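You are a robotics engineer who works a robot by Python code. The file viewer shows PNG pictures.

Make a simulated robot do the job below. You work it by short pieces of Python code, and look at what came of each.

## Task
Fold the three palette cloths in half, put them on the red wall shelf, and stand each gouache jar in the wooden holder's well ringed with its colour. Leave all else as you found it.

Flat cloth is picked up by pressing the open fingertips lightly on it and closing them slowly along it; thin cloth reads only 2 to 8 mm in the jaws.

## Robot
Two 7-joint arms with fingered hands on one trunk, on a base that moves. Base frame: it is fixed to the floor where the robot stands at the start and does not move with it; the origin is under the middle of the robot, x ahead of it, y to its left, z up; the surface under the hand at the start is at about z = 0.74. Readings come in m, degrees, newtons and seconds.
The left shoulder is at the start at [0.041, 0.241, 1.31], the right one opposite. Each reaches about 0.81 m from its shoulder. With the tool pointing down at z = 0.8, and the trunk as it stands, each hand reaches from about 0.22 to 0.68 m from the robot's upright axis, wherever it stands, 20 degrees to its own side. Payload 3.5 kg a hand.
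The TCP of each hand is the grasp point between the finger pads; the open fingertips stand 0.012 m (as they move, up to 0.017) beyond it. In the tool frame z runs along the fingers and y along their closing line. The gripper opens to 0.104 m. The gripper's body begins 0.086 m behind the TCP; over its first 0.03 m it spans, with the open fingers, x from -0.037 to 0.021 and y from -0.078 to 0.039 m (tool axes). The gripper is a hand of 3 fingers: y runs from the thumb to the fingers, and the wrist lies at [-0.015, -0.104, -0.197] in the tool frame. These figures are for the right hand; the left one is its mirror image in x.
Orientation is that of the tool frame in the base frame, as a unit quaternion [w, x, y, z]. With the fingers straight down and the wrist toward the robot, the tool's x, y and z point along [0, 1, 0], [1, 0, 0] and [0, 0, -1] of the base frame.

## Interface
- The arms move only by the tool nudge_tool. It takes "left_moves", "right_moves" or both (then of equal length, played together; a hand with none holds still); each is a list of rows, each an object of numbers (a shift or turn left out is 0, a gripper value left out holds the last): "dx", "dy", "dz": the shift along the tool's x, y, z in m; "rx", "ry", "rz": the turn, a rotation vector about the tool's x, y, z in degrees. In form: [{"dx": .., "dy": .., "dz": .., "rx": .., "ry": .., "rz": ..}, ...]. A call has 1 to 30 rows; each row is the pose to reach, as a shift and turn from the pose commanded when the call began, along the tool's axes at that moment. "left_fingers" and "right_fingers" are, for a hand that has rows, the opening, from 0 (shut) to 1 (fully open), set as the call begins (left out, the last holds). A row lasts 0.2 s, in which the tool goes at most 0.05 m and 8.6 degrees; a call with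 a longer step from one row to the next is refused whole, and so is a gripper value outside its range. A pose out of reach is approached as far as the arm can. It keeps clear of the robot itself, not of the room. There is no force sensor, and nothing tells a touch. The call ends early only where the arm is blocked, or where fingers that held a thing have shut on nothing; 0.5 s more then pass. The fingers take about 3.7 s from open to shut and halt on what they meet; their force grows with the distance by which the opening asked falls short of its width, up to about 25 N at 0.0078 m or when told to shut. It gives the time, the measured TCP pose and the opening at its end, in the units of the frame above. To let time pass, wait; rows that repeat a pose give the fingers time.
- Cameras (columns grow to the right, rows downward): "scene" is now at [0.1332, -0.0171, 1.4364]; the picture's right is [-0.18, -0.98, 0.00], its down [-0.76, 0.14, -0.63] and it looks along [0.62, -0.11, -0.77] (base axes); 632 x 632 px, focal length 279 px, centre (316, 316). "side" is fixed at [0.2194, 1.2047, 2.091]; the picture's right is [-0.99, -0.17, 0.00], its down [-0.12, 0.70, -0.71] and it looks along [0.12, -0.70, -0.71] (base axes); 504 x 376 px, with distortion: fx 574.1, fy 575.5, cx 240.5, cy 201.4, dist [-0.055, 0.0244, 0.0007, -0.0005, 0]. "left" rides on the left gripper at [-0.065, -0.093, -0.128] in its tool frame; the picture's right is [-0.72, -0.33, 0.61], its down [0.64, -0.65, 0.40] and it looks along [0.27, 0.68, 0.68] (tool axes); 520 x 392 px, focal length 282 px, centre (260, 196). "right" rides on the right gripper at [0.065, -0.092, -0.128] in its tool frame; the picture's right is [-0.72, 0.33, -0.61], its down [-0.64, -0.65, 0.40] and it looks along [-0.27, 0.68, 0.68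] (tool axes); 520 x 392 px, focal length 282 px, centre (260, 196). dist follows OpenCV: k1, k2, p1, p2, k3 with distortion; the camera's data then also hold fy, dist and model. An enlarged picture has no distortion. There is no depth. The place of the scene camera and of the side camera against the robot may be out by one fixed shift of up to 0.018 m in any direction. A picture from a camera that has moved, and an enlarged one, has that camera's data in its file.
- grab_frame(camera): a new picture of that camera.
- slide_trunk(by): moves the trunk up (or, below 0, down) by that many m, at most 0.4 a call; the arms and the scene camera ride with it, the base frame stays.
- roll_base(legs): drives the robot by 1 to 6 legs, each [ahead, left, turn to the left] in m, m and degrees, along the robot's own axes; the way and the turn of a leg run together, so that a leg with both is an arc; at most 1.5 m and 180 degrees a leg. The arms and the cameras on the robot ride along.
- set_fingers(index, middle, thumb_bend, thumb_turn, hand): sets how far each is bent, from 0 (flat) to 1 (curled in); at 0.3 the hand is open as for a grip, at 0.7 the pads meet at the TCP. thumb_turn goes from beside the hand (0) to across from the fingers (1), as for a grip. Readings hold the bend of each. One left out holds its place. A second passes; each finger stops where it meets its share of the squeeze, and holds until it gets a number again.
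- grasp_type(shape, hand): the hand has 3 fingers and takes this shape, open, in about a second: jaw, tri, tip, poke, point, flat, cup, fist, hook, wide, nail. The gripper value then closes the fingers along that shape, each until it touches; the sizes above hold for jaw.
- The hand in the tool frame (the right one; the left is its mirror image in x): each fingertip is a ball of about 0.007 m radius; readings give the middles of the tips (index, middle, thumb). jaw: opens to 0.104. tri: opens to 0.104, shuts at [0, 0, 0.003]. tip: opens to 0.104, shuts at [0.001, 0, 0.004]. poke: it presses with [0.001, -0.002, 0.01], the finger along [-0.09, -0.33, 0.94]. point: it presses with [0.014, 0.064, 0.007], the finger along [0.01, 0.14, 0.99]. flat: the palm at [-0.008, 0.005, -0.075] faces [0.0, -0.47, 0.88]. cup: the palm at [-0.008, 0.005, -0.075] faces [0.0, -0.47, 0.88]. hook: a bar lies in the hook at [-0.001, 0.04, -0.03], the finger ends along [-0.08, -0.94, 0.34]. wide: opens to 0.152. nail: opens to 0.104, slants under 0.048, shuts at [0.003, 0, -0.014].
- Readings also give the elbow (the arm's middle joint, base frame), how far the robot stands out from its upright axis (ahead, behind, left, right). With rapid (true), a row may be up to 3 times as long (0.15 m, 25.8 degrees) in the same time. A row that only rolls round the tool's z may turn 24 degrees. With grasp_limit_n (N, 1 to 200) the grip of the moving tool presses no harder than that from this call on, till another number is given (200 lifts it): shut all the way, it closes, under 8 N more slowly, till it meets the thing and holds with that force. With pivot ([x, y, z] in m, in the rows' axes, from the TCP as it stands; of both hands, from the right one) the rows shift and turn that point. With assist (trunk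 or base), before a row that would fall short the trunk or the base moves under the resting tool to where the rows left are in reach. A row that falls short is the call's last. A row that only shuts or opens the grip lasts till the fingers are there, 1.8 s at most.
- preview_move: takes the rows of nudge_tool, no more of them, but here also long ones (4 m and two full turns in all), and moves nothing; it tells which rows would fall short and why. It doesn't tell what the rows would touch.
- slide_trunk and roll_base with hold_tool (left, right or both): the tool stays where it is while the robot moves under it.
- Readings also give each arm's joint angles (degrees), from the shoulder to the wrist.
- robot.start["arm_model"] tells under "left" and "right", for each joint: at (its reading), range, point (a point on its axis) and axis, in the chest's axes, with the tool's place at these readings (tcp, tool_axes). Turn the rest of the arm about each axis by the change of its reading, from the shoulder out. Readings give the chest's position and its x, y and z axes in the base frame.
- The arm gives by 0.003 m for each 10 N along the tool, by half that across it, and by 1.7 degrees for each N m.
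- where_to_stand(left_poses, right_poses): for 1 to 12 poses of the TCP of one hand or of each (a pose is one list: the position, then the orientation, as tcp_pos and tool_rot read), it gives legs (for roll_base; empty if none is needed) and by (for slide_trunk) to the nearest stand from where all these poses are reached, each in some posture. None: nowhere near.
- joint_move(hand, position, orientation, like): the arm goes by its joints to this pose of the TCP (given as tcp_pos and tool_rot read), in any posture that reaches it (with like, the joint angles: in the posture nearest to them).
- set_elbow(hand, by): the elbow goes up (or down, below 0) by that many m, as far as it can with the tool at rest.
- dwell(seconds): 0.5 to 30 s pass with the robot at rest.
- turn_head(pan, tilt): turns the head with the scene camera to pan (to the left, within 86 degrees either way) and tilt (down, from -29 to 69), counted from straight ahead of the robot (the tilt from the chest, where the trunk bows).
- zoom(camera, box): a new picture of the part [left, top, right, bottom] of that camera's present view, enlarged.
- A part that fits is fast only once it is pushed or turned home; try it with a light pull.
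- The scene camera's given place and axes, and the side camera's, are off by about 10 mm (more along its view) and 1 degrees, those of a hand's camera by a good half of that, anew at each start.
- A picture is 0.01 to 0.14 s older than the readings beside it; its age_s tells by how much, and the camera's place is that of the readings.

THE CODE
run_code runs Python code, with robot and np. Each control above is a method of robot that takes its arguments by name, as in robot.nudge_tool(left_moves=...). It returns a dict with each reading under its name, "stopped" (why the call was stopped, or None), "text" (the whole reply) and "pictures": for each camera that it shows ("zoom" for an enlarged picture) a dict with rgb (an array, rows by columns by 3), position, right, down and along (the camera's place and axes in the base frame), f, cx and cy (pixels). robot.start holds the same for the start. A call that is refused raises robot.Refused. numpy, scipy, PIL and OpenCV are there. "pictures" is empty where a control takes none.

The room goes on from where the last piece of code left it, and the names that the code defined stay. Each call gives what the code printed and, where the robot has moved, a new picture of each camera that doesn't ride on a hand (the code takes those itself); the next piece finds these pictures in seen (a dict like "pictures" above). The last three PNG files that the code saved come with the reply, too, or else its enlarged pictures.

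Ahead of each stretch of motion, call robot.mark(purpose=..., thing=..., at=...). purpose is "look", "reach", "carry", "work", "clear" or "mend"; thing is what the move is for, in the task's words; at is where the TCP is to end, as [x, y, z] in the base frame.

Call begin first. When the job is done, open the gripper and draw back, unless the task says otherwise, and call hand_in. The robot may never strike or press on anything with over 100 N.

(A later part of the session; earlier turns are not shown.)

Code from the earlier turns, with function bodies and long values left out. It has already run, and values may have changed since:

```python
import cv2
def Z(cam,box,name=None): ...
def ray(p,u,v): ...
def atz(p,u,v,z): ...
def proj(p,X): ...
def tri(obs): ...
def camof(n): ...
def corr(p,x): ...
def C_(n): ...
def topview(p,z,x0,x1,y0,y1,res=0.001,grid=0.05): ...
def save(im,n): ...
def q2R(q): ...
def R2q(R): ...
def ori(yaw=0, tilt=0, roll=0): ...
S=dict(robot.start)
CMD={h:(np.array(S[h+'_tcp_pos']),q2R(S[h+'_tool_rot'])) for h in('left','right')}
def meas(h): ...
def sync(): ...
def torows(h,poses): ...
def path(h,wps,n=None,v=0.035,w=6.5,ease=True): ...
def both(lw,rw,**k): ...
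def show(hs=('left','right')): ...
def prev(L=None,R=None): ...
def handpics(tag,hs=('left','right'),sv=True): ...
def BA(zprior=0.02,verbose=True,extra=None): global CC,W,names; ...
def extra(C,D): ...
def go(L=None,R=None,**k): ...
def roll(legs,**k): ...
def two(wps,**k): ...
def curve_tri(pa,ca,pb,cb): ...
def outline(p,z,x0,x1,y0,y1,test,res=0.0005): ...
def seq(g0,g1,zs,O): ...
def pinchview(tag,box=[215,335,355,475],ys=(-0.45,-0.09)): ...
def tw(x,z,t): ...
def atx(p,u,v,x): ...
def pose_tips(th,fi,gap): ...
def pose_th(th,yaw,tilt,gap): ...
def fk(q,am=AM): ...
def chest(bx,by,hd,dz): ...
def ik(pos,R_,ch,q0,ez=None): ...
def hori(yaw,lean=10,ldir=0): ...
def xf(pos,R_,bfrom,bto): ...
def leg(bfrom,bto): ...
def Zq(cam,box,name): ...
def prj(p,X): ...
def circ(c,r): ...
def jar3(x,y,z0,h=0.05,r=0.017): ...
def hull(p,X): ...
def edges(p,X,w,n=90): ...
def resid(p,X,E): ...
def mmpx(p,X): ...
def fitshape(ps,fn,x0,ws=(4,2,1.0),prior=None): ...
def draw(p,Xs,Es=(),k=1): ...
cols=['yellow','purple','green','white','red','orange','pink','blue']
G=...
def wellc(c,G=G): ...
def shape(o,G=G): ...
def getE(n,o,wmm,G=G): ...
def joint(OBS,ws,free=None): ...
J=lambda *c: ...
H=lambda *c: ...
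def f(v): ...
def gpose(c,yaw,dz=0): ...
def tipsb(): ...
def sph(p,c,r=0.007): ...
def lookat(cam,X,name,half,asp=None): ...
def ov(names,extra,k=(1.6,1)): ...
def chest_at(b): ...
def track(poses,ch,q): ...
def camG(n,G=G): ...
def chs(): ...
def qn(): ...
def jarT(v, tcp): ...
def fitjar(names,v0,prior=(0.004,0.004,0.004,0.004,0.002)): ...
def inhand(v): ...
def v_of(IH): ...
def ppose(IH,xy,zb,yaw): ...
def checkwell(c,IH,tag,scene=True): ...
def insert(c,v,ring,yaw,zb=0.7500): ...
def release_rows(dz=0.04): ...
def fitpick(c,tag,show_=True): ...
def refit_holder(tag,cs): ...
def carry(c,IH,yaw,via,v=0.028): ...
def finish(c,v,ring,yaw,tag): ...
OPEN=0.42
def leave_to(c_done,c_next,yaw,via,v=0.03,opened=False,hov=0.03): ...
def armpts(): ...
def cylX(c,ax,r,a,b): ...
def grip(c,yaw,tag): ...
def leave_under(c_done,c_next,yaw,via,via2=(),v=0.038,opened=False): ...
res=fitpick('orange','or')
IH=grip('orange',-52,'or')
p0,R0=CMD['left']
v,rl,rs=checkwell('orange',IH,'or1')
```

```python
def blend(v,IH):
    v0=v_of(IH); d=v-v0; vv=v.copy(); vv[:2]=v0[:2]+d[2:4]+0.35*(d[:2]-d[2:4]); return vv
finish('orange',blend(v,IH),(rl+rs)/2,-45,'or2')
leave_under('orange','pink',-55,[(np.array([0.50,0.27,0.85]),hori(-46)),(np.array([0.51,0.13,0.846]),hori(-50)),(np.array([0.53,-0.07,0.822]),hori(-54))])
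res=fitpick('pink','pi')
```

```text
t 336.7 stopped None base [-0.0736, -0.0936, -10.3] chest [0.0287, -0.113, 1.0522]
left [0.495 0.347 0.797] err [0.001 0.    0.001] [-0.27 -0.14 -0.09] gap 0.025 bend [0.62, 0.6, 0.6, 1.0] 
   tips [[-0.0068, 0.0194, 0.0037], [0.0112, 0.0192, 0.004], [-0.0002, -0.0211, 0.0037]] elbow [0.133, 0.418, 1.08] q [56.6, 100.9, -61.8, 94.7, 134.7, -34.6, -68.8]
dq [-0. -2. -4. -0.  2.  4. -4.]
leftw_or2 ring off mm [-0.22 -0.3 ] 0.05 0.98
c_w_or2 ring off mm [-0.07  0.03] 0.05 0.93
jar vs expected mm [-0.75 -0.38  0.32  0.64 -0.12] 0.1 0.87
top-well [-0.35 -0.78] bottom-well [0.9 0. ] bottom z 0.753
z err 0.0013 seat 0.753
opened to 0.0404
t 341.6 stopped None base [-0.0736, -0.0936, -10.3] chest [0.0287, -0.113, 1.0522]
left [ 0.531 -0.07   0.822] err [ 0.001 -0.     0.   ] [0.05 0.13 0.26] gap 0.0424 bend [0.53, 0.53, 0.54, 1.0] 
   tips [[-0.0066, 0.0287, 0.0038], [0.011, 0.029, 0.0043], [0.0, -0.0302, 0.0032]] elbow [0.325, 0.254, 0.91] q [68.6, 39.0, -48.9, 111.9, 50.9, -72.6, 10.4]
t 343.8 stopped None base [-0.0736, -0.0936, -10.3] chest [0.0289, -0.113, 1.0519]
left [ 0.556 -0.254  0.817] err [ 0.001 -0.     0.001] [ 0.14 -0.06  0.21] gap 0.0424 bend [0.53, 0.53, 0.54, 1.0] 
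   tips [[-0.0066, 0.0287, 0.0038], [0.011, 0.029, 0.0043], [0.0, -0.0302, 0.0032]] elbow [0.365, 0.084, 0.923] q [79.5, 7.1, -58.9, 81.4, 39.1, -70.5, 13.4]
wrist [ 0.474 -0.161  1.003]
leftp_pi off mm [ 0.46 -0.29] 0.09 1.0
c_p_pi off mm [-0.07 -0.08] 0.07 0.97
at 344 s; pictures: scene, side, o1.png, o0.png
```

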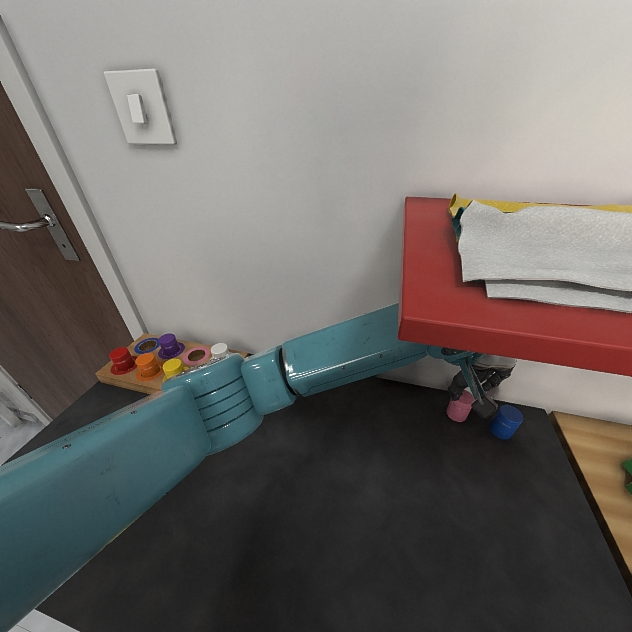

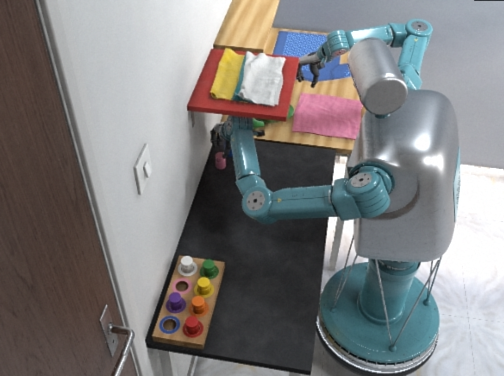

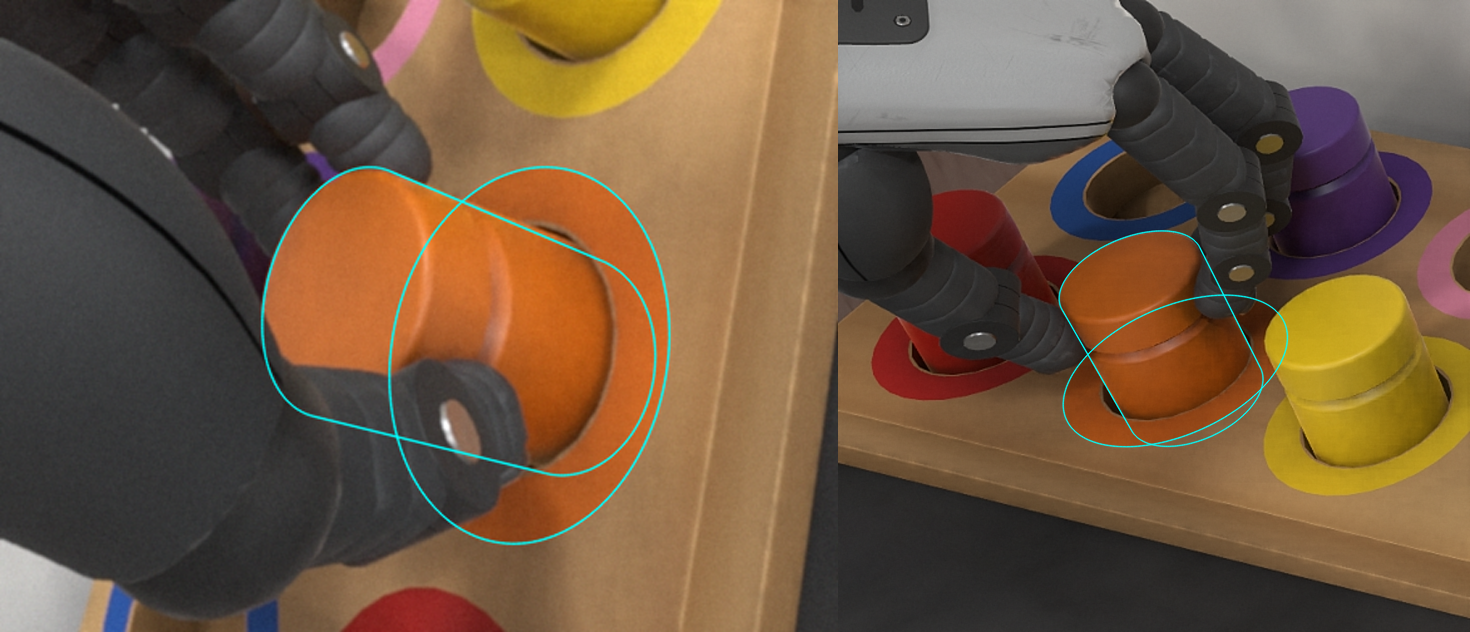

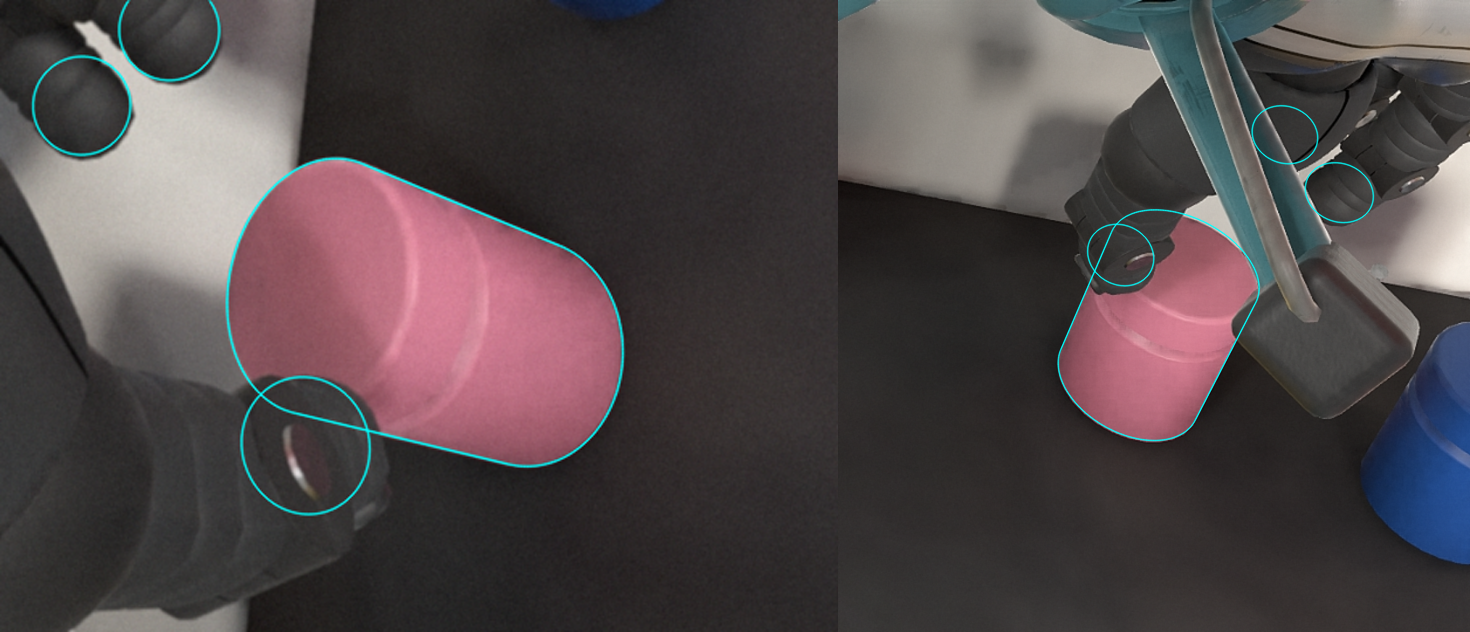

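```python
G['pink']=res[0][0]
IH=grip('pink',-55,'pi')
p0,R0=CMD['left']
carry('pink',IH,-47,[(p0+[-0.002,0.003,0.016],R0),(p0+[-0.018,0.15,0.028],R0),ppose(IH,[0.54,0.08],0.808,-51),ppose(IH,[0.545,0.20],0.825,-48)],v=0.038)
v,rl,rs=checkwell('pink',IH,'pi1')
```

```text
dq [-3.  0. -1. -1. -2.  4. -0.] err [ 0. -0.  0.] elbow [0.358, 0.086, 0.908]
pre-close off [0.22 0.19] 0.9545454545454546
gap 0.0248 [[-0.0067, 0.0178, 0.0038], [0.0108, 0.0192, 0.0035], [-0.0006, -0.0215, 0.0037]]
in hand mm [ 1.04 -0.16  0.39 -0.27  0.09] 0.04 0.93
t 351.9 stopped None base [-0.0736, -0.0936, -10.3] chest [0.0288, -0.1129, 1.0523]
left [0.558 0.283 0.821] err [ 0.     0.001 -0.   ] [ 0.24  0.24 -0.15] gap 0.0236 bend [0.62, 0.6, 0.61, 1.0] 
   tips [[-0.0067, 0.0178, 0.0038], [0.0108, 0.0192, 0.0035], [-0.0006, -0.0215, 0.0037]] elbow [0.1871, 0.406, 1.018] q [46.5, 84.0, -32.2, 91.3, 105.2, -48.8, -43.8]
leftw_pi1 ring off mm [-0.16 -0.1 ] 0.11 0.97
c_w_pi1 ring off mm [-0.19 -0.11] 0.04 1.0
jar vs expected mm [-0.08 -0.11  0.72 -0.65 -0.11] 0.11 0.9
top-well [0.3  0.36] bottom-well [0.89 0.02] bottom z 0.7776
at 352 s; pictures: scene, side, o0.png, o1.png
```

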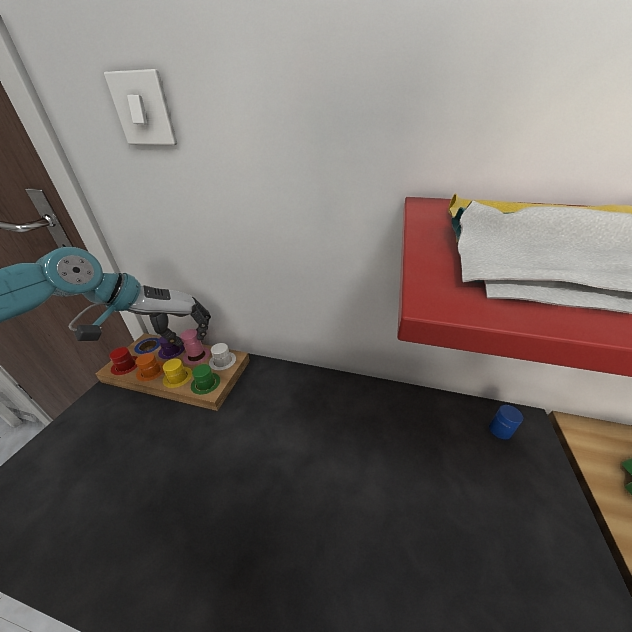

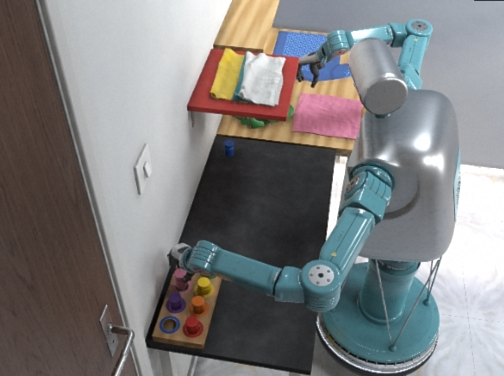

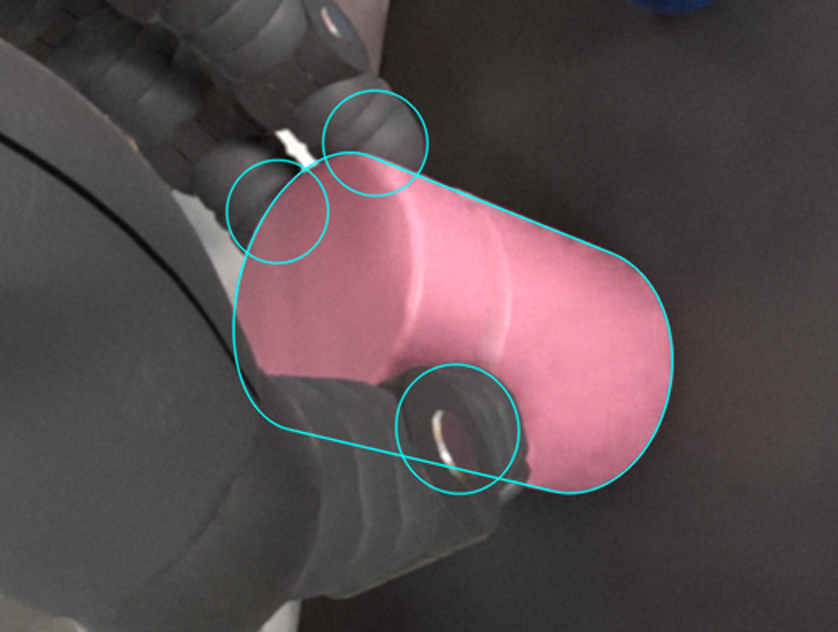

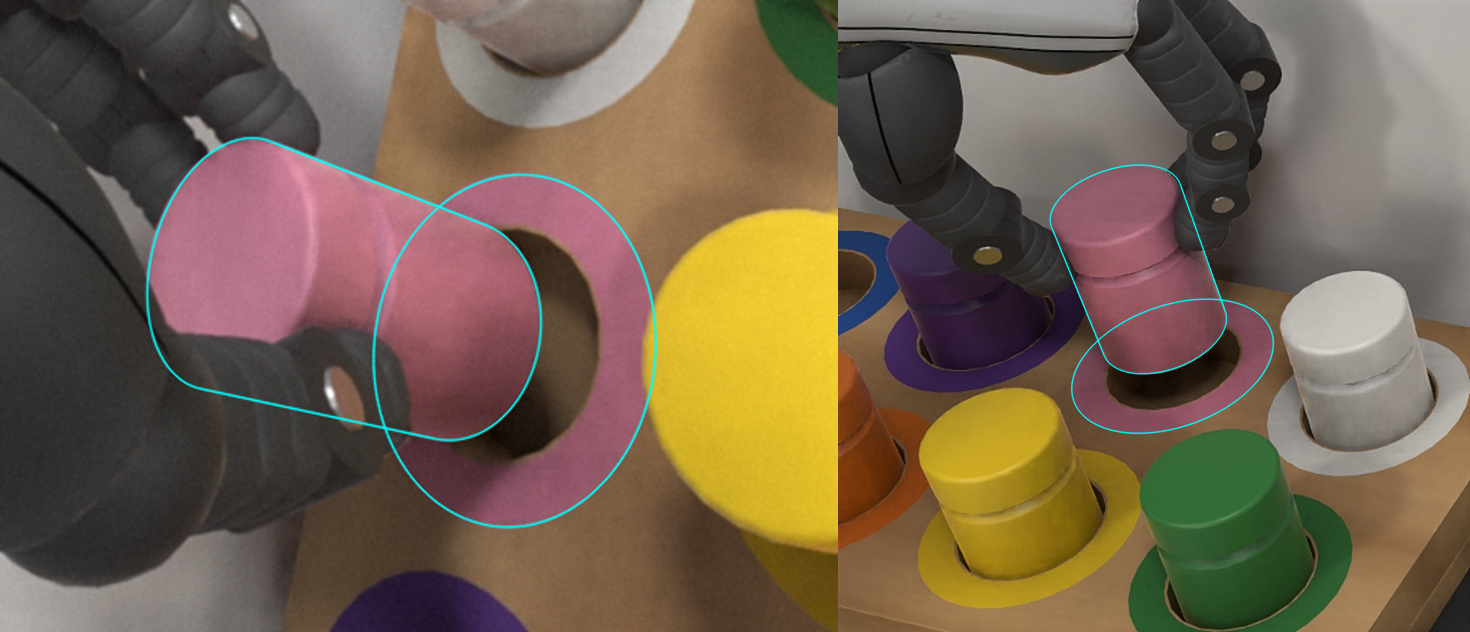

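```python
finish('pink',blend(v,IH),(rl+rs)/2,-47,'pi2')
leave_under('pink','blue',-52,[(np.array([0.545,0.21,0.848]),hori(-48)),(np.array([0.535,0.10,0.843]),hori(-50)),(np.array([0.53,-0.07,0.822]),hori(-52))])
res=fitpick('blue','bl')
```

```text
t 353.5 stopped None base [-0.0736, -0.0936, -10.3] chest [0.0286, -0.113, 1.0524]
left [0.557 0.283 0.796] err [0.001 0.    0.001] [ 0.05 -0.04  0.03] gap 0.0224 bend [0.62, 0.6, 0.62, 1.0] 
   tips [[-0.0067, 0.0178, 0.0038], [0.0118, 0.0197, 0.0058], [-0.0004, -0.02, 0.0035]] elbow [0.187, 0.406, 1.013] q [43.6, 83.4, -33.3, 90.8, 105.8, -44.7, -45.5]
dq [-3. -1. -1. -0.  1.  4. -2.]
leftw_pi2 ring off mm [-0.28 -0.23] 0.07 0.96
c_w_pi2 ring off mm [-0.24 -0.1 ] 0.04 0.98
jar vs expected mm [-0.6   0.26 -0.34 -0.23  0.11] 0.08 0.83
top-well [-0.43 -0.19] bottom-well [ 0.08 -0.84] bottom z 0.7532
z err 0.0013 seat 0.7532
opened to 0.0428
t 358.0 stopped None base [-0.0736, -0.0936, -10.3] chest [0.0283, -0.1129, 1.0533]
left [ 0.531 -0.07   0.822] err [ 0.001 -0.     0.   ] [ 0.1   0.2  -0.03] gap 0.044 bend [0.53, 0.53, 0.53, 1.0] 
   tips [[-0.0062, 0.0293, 0.0042], [0.0112, 0.0291, 0.0043], [0.0, -0.0295, 0.0031]] elbow [0.325, 0.254, 0.911] q [68.6, 39.0, -49.3, 112.2, 49.7, -72.8, 12.6]
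t 360.6 stopped None base [-0.0736, -0.0936, -10.3] chest [0.0291, -0.1132, 1.0516]
left [ 0.538 -0.323  0.816] err [-0. -0. -0.] [ 0.1   0.2  -0.03] gap 0.044 bend [0.53, 0.53, 0.53, 1.0] 
   tips [[-0.0062, 0.0293, 0.0042], [0.0112, 0.0291, 0.0043], [0.0, -0.0295, 0.0031]] elbow [0.36, 0.026, 0.945] q [84.4, -3.6, -65.7, 70.4, 36.5, -67.7, 22.3]
wrist [ 0.453 -0.232  1.001]
leftp_bl off mm [ 0.65 -0.45] 0.05 0.99
c_p_bl off mm [-0.01 -0.06] 0.05 1.0
at 361 s; pictures: scene, side, o1.png, o0.png
```

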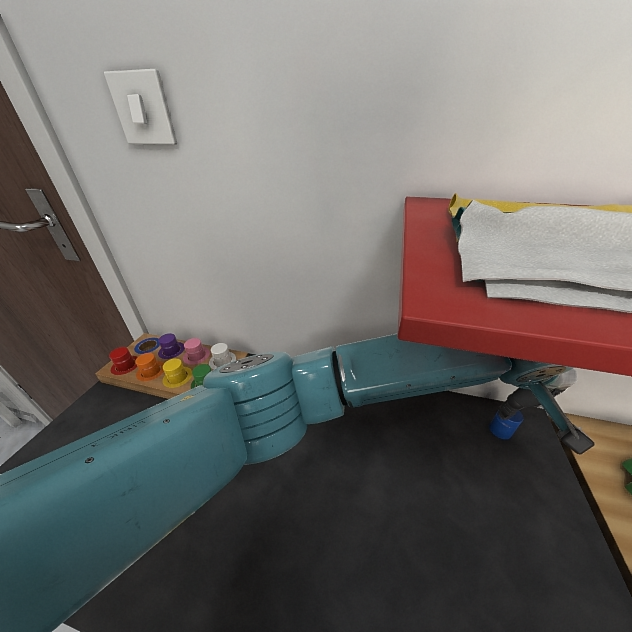

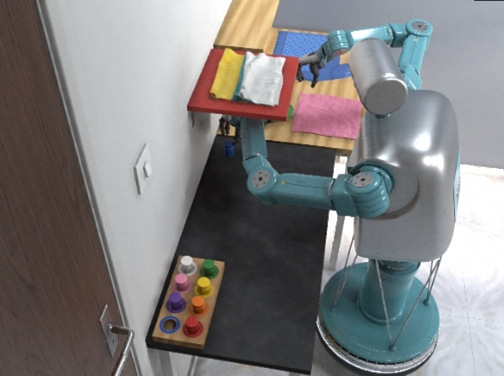

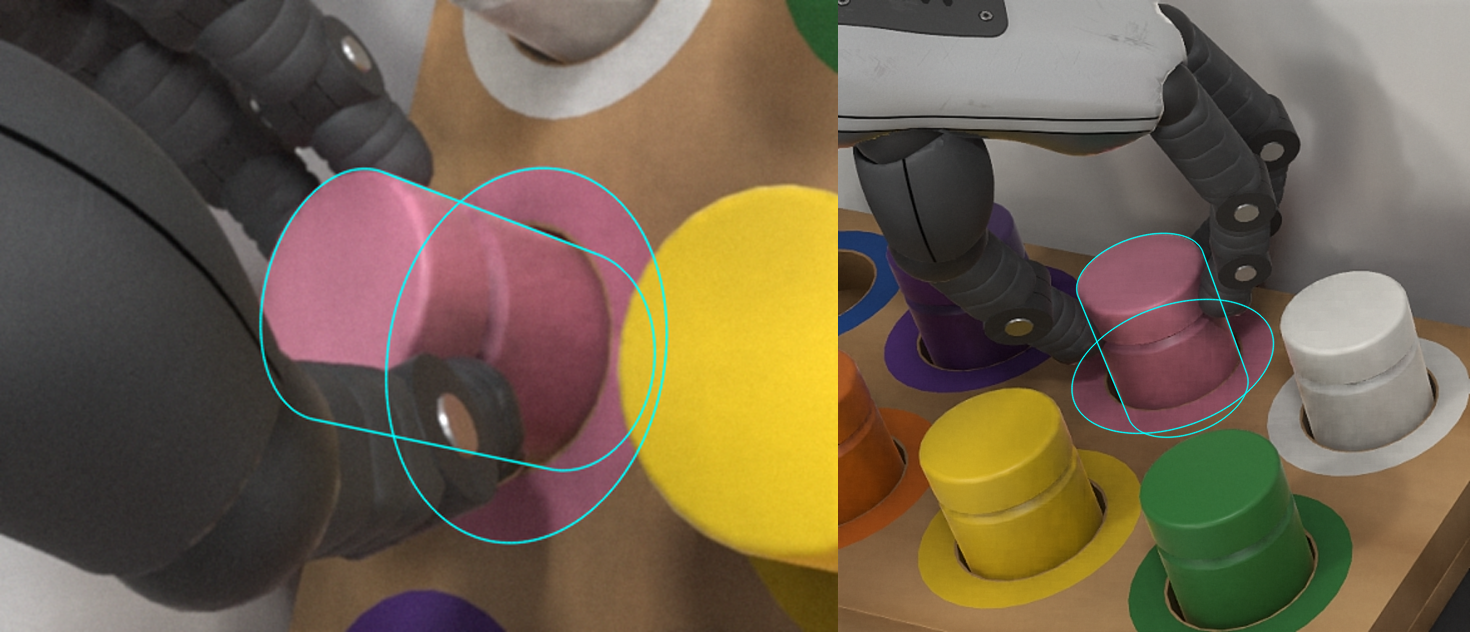

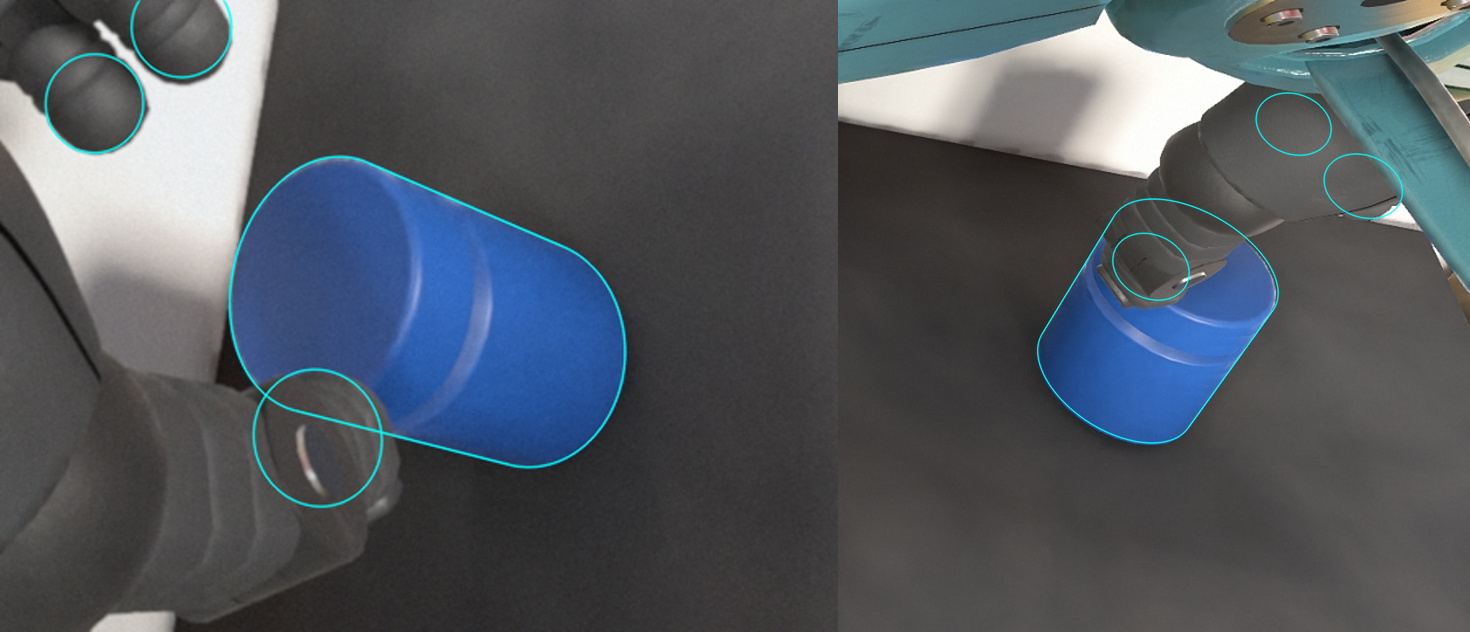

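```python
G['blue']=res[0][0]
IH=grip('blue',-52,'bl')
p0,R0=CMD['left']
carry('blue',IH,-47,[(p0+[-0.001,0.003,0.016],R0),(p0+[-0.004,0.22,0.028],R0),ppose(IH,[0.537,0.08],0.808,-50),ppose(IH,[0.54,0.20],0.825,-48),ppose(IH,[0.55,0.34],0.824,-47)],v=0.039)
v,rl,rs=checkwell('blue',IH,'bl1')
```

```text
dq [ 2.  2. -8. -2.  3.  7.  5.] err [0.    0.    0.001] elbow [0.363, 0.032, 0.95]
pre-close off [-0.43  0.34] 0.8987341772151899
gap 0.0258 [[-0.0067, 0.0192, 0.0035], [0.01, 0.0186, 0.0044], [0.0002, -0.0206, 0.0031]]
in hand mm [ 1.02 -0.07  0.11 -0.39 -0.12] 0.07 0.95
t 370.0 stopped None base [-0.0736, -0.0936, -10.3] chest [0.0286, -0.1129, 1.0527]
left [0.56  0.411 0.822] err [-0.  0. -0.] [-0.01  0.    0.14] gap 0.0256 bend [0.62, 0.61, 0.6, 1.0] 
   tips [[-0.0052, 0.0176, 0.0036], [0.0105, 0.0189, 0.0035], [0.0002, -0.0206, 0.0031]] elbow [0.2, 0.402, 1.025] q [70.8, 83.0, -56.5, 60.8, 125.4, -60.9, -74.6]
leftw_bl1 ring off mm [-0.39 -0.17] 0.08 0.95
c_w_bl1 ring off mm [-0.23 -0.13] 0.04 0.93
jar vs expected mm [0.63 0.74 0.93 0.54 0.32] 0.17 0.76
top-well [0.6  1.05] bottom-well [0.9  0.83] bottom z 0.7781
at 370 s; pictures: scene, side, o0.png, o1.png
```

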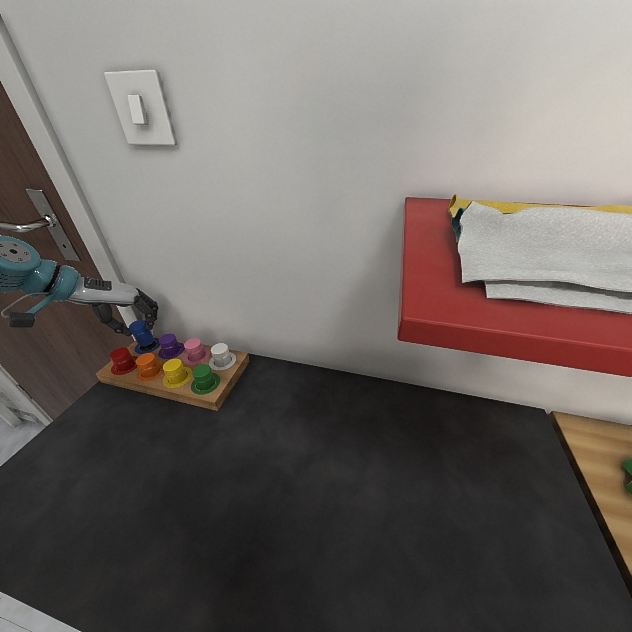

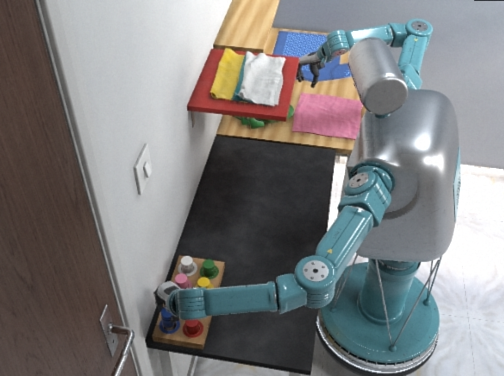

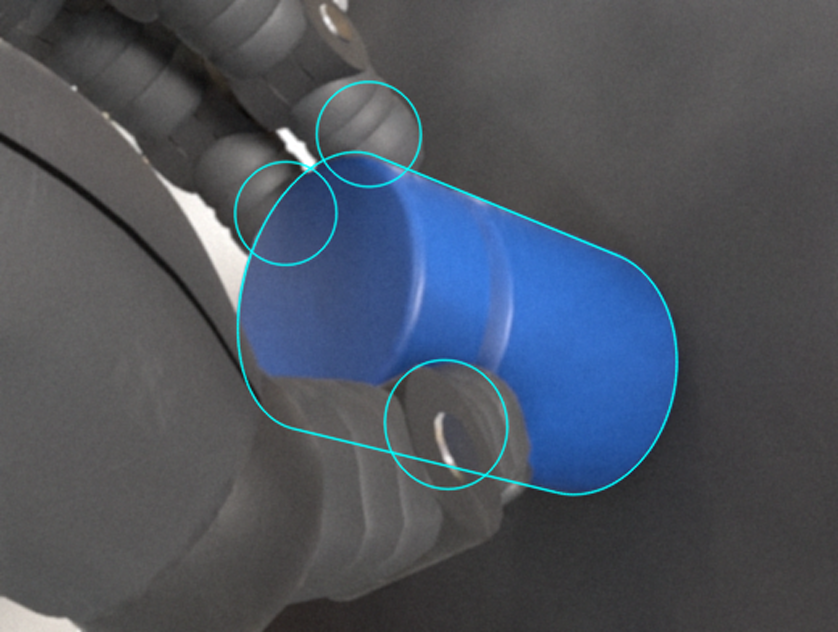

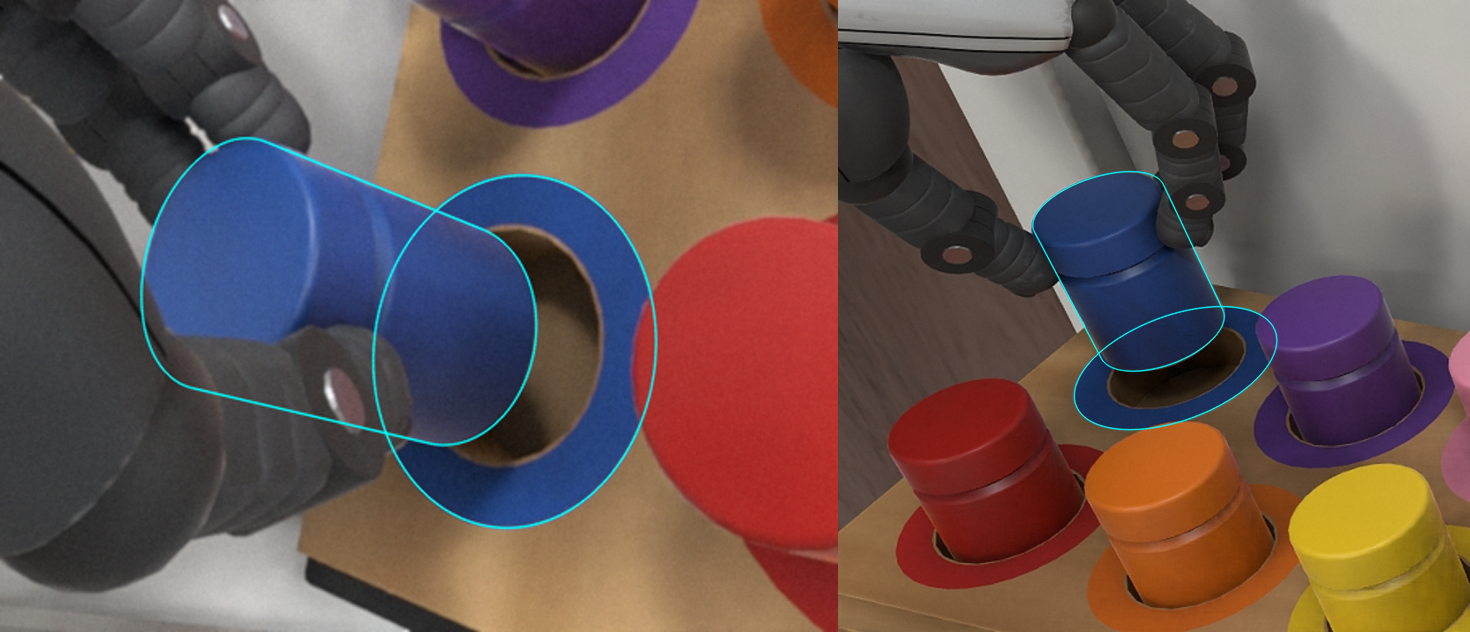

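```python
finish('blue',blend(v,IH),(rl+rs)/2,-47,'bl2')
p0,R0=CMD['left']
robot.mark(purpose='clear',thing='blue gouache jar',at=[0.44,0.40,0.92])
go([(p0+[0,0,0.001],R0)]*3,None,lf=OPEN,quiet=True); print('opened to',S['left_finger_gap']); assert S['left_finger_gap']>0.031
L=path('left',[(p0+[0,0,0.015],R0),(p0+[-0.002,0,0.045],R0),(np.array([0.50,0.40,0.885]),hori(-40)),(np.array([0.44,0.39,0.91]),hori(-30))],v=0.026)
t=robot.preview_move(left_moves=torows('left',L))['text']; assert 'every row' in t,t
go(L,None)
Zq('scene',[90,285,260,455],'c_fin'); Zq('side',[130,235,270,355],'s_fin')
```

```text
t 371.7 stopped None base [-0.0736, -0.0936, -10.3] chest [0.0284, -0.113, 1.0527]
left [0.559 0.41  0.796] err [0.001 0.    0.001] [-0.11 -0.12  0.28] gap 0.0256 bend [0.62, 0.61, 0.6, 1.0] 
   tips [[-0.0052, 0.0176, 0.0036], [0.0105, 0.0189, 0.0035], [0.0002, -0.0206, 0.0031]] elbow [0.201, 0.401, 1.018] q [67.2, 82.3, -57.1, 60.2, 128.3, -57.7, -77.7]
dq [-4. -1. -1. -1.  3.  3. -3.]
leftw_bl2 ring off mm [-0.1  -0.24] 0.08 1.0
c_w_bl2 ring off mm [-0.3  -0.13] 0.03 0.91
jar vs expected mm [-1.03 -0.05  0.12  0.25  0.06] 0.18 0.83
top-well [-0.83 -0.34] bottom-well [ 0.43 -0.12] bottom z 0.7531
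z err 0.0012 seat 0.7531
opened to 0.0406
t 375.2 stopped None base [-0.0736, -0.0936, -10.3] chest [0.0284, -0.113, 1.0527]
left [0.44 0.39 0.91] err [-0.  0.  0.] [ 0.22 -0.06  0.25] gap 0.0436 bend [0.53, 0.53, 0.54, 1.0] 
   tips [[-0.0062, 0.0295, 0.0037], [0.0106, 0.0287, 0.0045], [-0.0006, -0.0302, 0.0028]] elbow [0.05, 0.409, 1.129] q [70.0, 118.6, -63.7, 102.1, 135.0, -42.2, -50.7]
at 375 s; pictures: scene, side, o1.png
```

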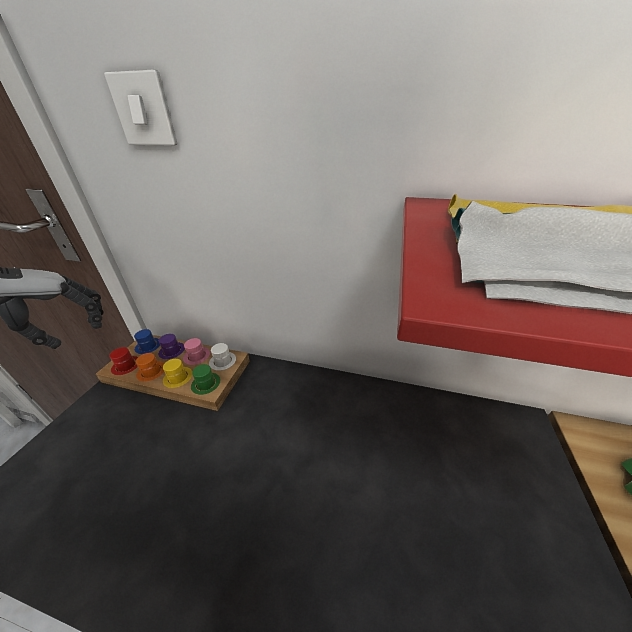

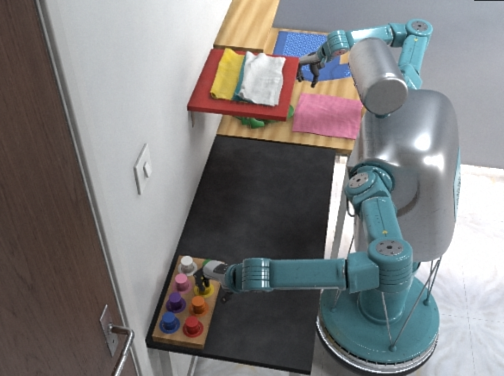

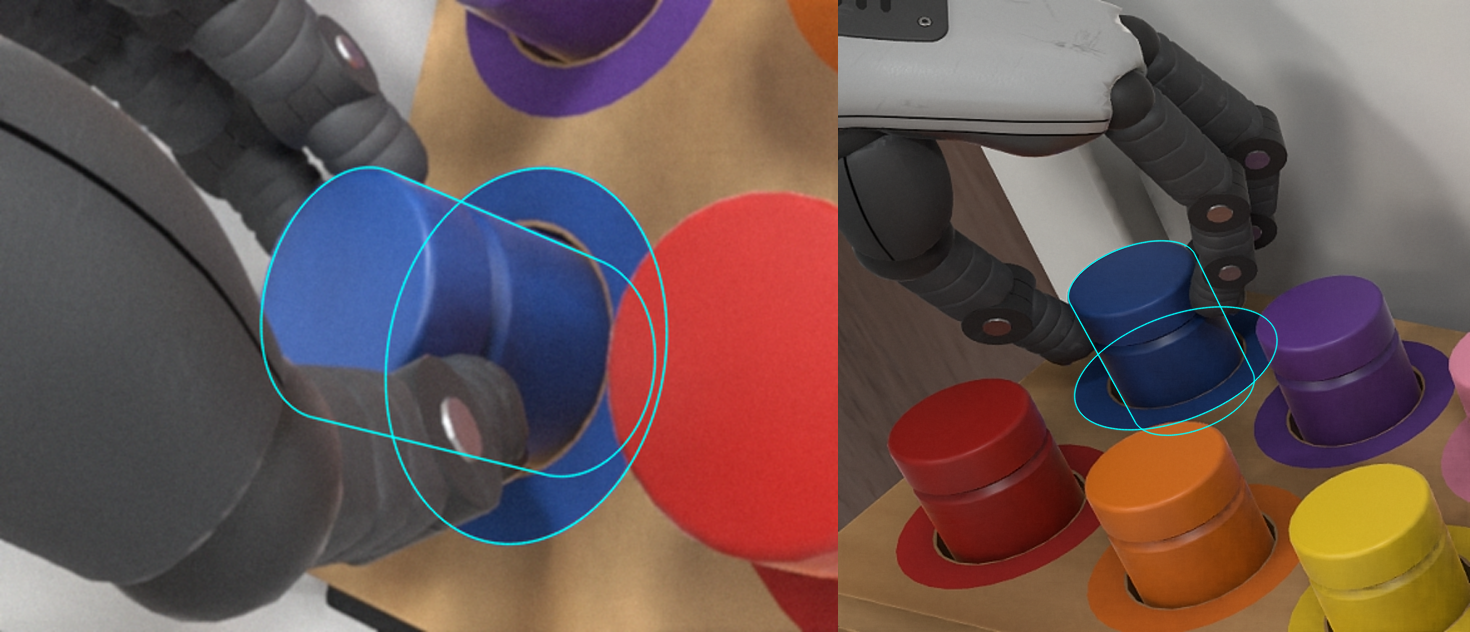

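```python
Zq('scene',[100,305,250,420],'c_fin')
q=camG('c_fin')
save(np.hstack([q['rgb'],draw(q,[jar3(*wellc(c)[:2],0.7528,*G['jar'][1:]) for c in cols])]),'o1')
a=Zq('side',[195,38,305,121],'s_shelf')['rgb']; b=Zq('scene',[400,150,632,382],'c_shelf')['rgb']
save(np.hstack([cv2.resize(a,(847,632),interpolation=cv2.INTER_CUBIC),b]),'o2')
now=robot.grab_frame(camera='side')['pictures']['side']['rgb']; st=robot.start['pictures']['side']['rgb']
save(cv2.resize(np.hstack([st,now]),None,fx=1.6,fy=1.6,interpolation=cv2.INTER_CUBIC),'o3')
```

```text
at 375 s; pictures: o1.png, o2.png, o3.png
```

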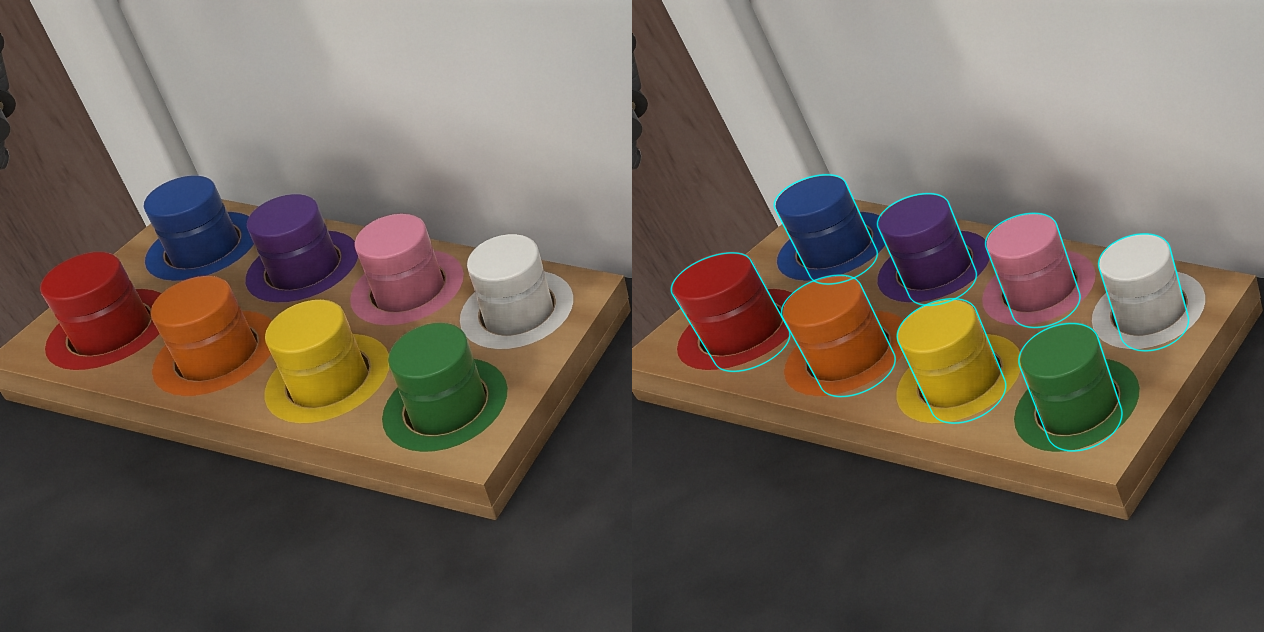

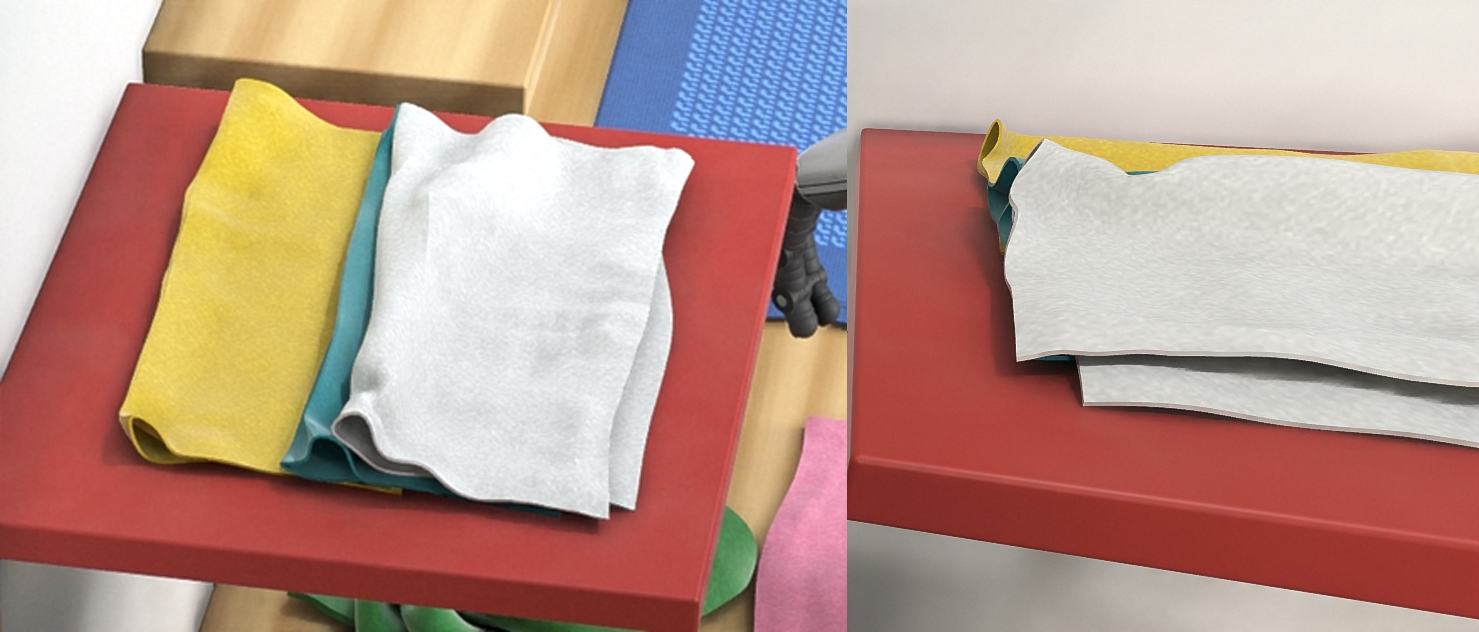

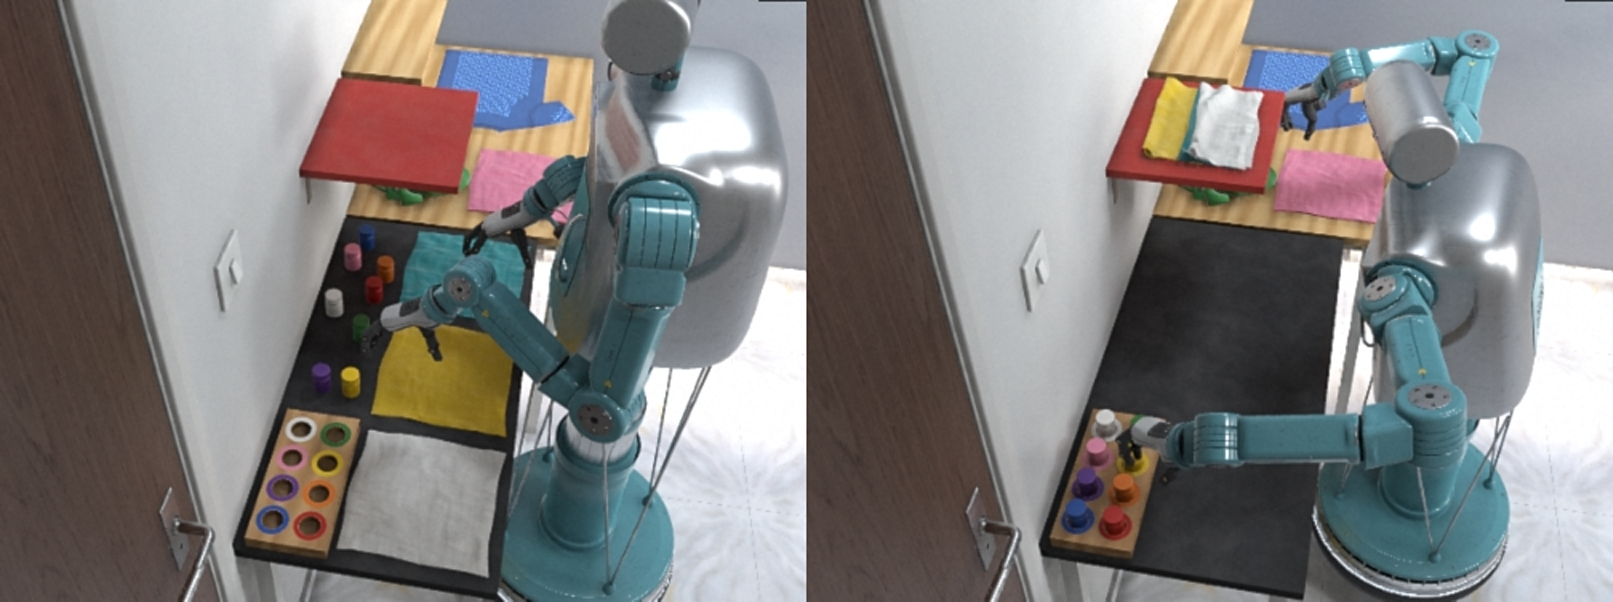

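```python
robot.mark(purpose='clear',thing='wooden holder',at=[0.38,0.38,0.94])
L=path('left',[(np.array([0.38,0.38,0.94]),hori(-18))],n=8); R=[CMD['right']]*8
t=robot.preview_move(left_moves=torows('left',L),right_moves=torows('right',R))['text']; print(t); assert 'every row' in t
go(L,R,lf=0.85,rf=0.85)
Zq('scene',[100,305,250,420],'c_fin2')
```

```text
every row is in reach
left fingertips at the last pose, as now bent (base frame): [[0.406, 0.365, 0.941], [0.411, 0.381, 0.942], [0.352, 0.389, 0.932]]
right fingertips at the last pose, as now bent (base frame): [[0.326, -0.616, 0.881], [0.316, -0.63, 0.881], [0.277, -0.589, 0.882]]
t 377.1 stopped None base [-0.0736, -0.0936, -10.3] chest [0.0286, -0.1129, 1.0527]
left [0.381 0.38  0.94 ] err [ 0.001  0.    -0.   ] [ 0.23 -0.06 -0.2 ] gap 0.0884 bend [0.36, 0.36, 0.36, 0.98] 
   tips [[-0.006, 0.0509, 0.0036], [0.0113, 0.0509, 0.0034], [-0.0001, -0.0522, 0.0028]] elbow [-0.017, 0.376, 1.169] q [71.0, 134.7, -65.7, 116.7, 135.9, -35.2, -39.3]
right [ 0.301 -0.605  0.885] err [-0.  0.  0.] [0. 0. 0.] gap 0.0894 bend [0.36, 0.36, 0.35, 0.98] 
   tips [[0.0058, 0.051, 0.0035], [-0.0111, 0.0508, 0.0035], [0.0005, -0.0531, 0.0027]] elbow [-0.058, -0.647, 1.083] q [64.5, 99.7, -44.0, 132.2, 64.3, -71.9, 65.6]
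at 377 s; pictures: scene, side, 728_zoom.png
```

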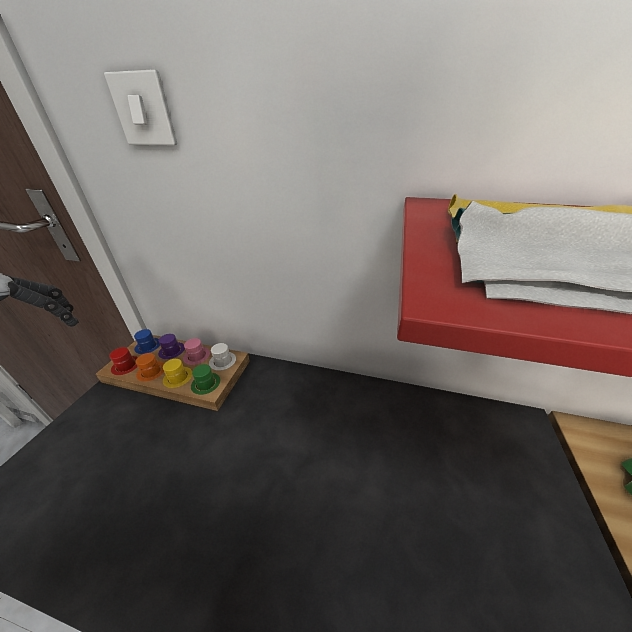

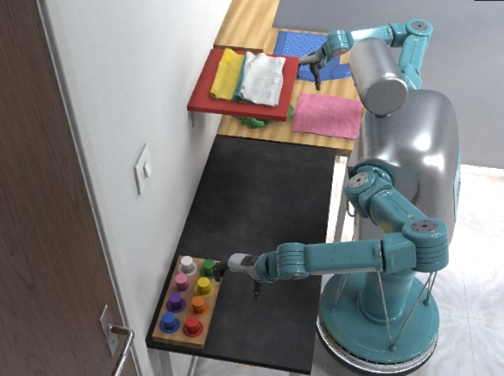

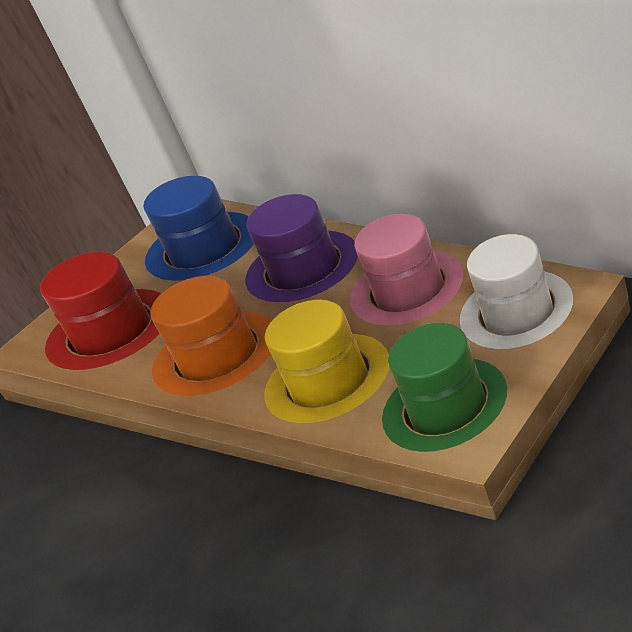

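Request:
hand_in()

```text
Handed in.
```

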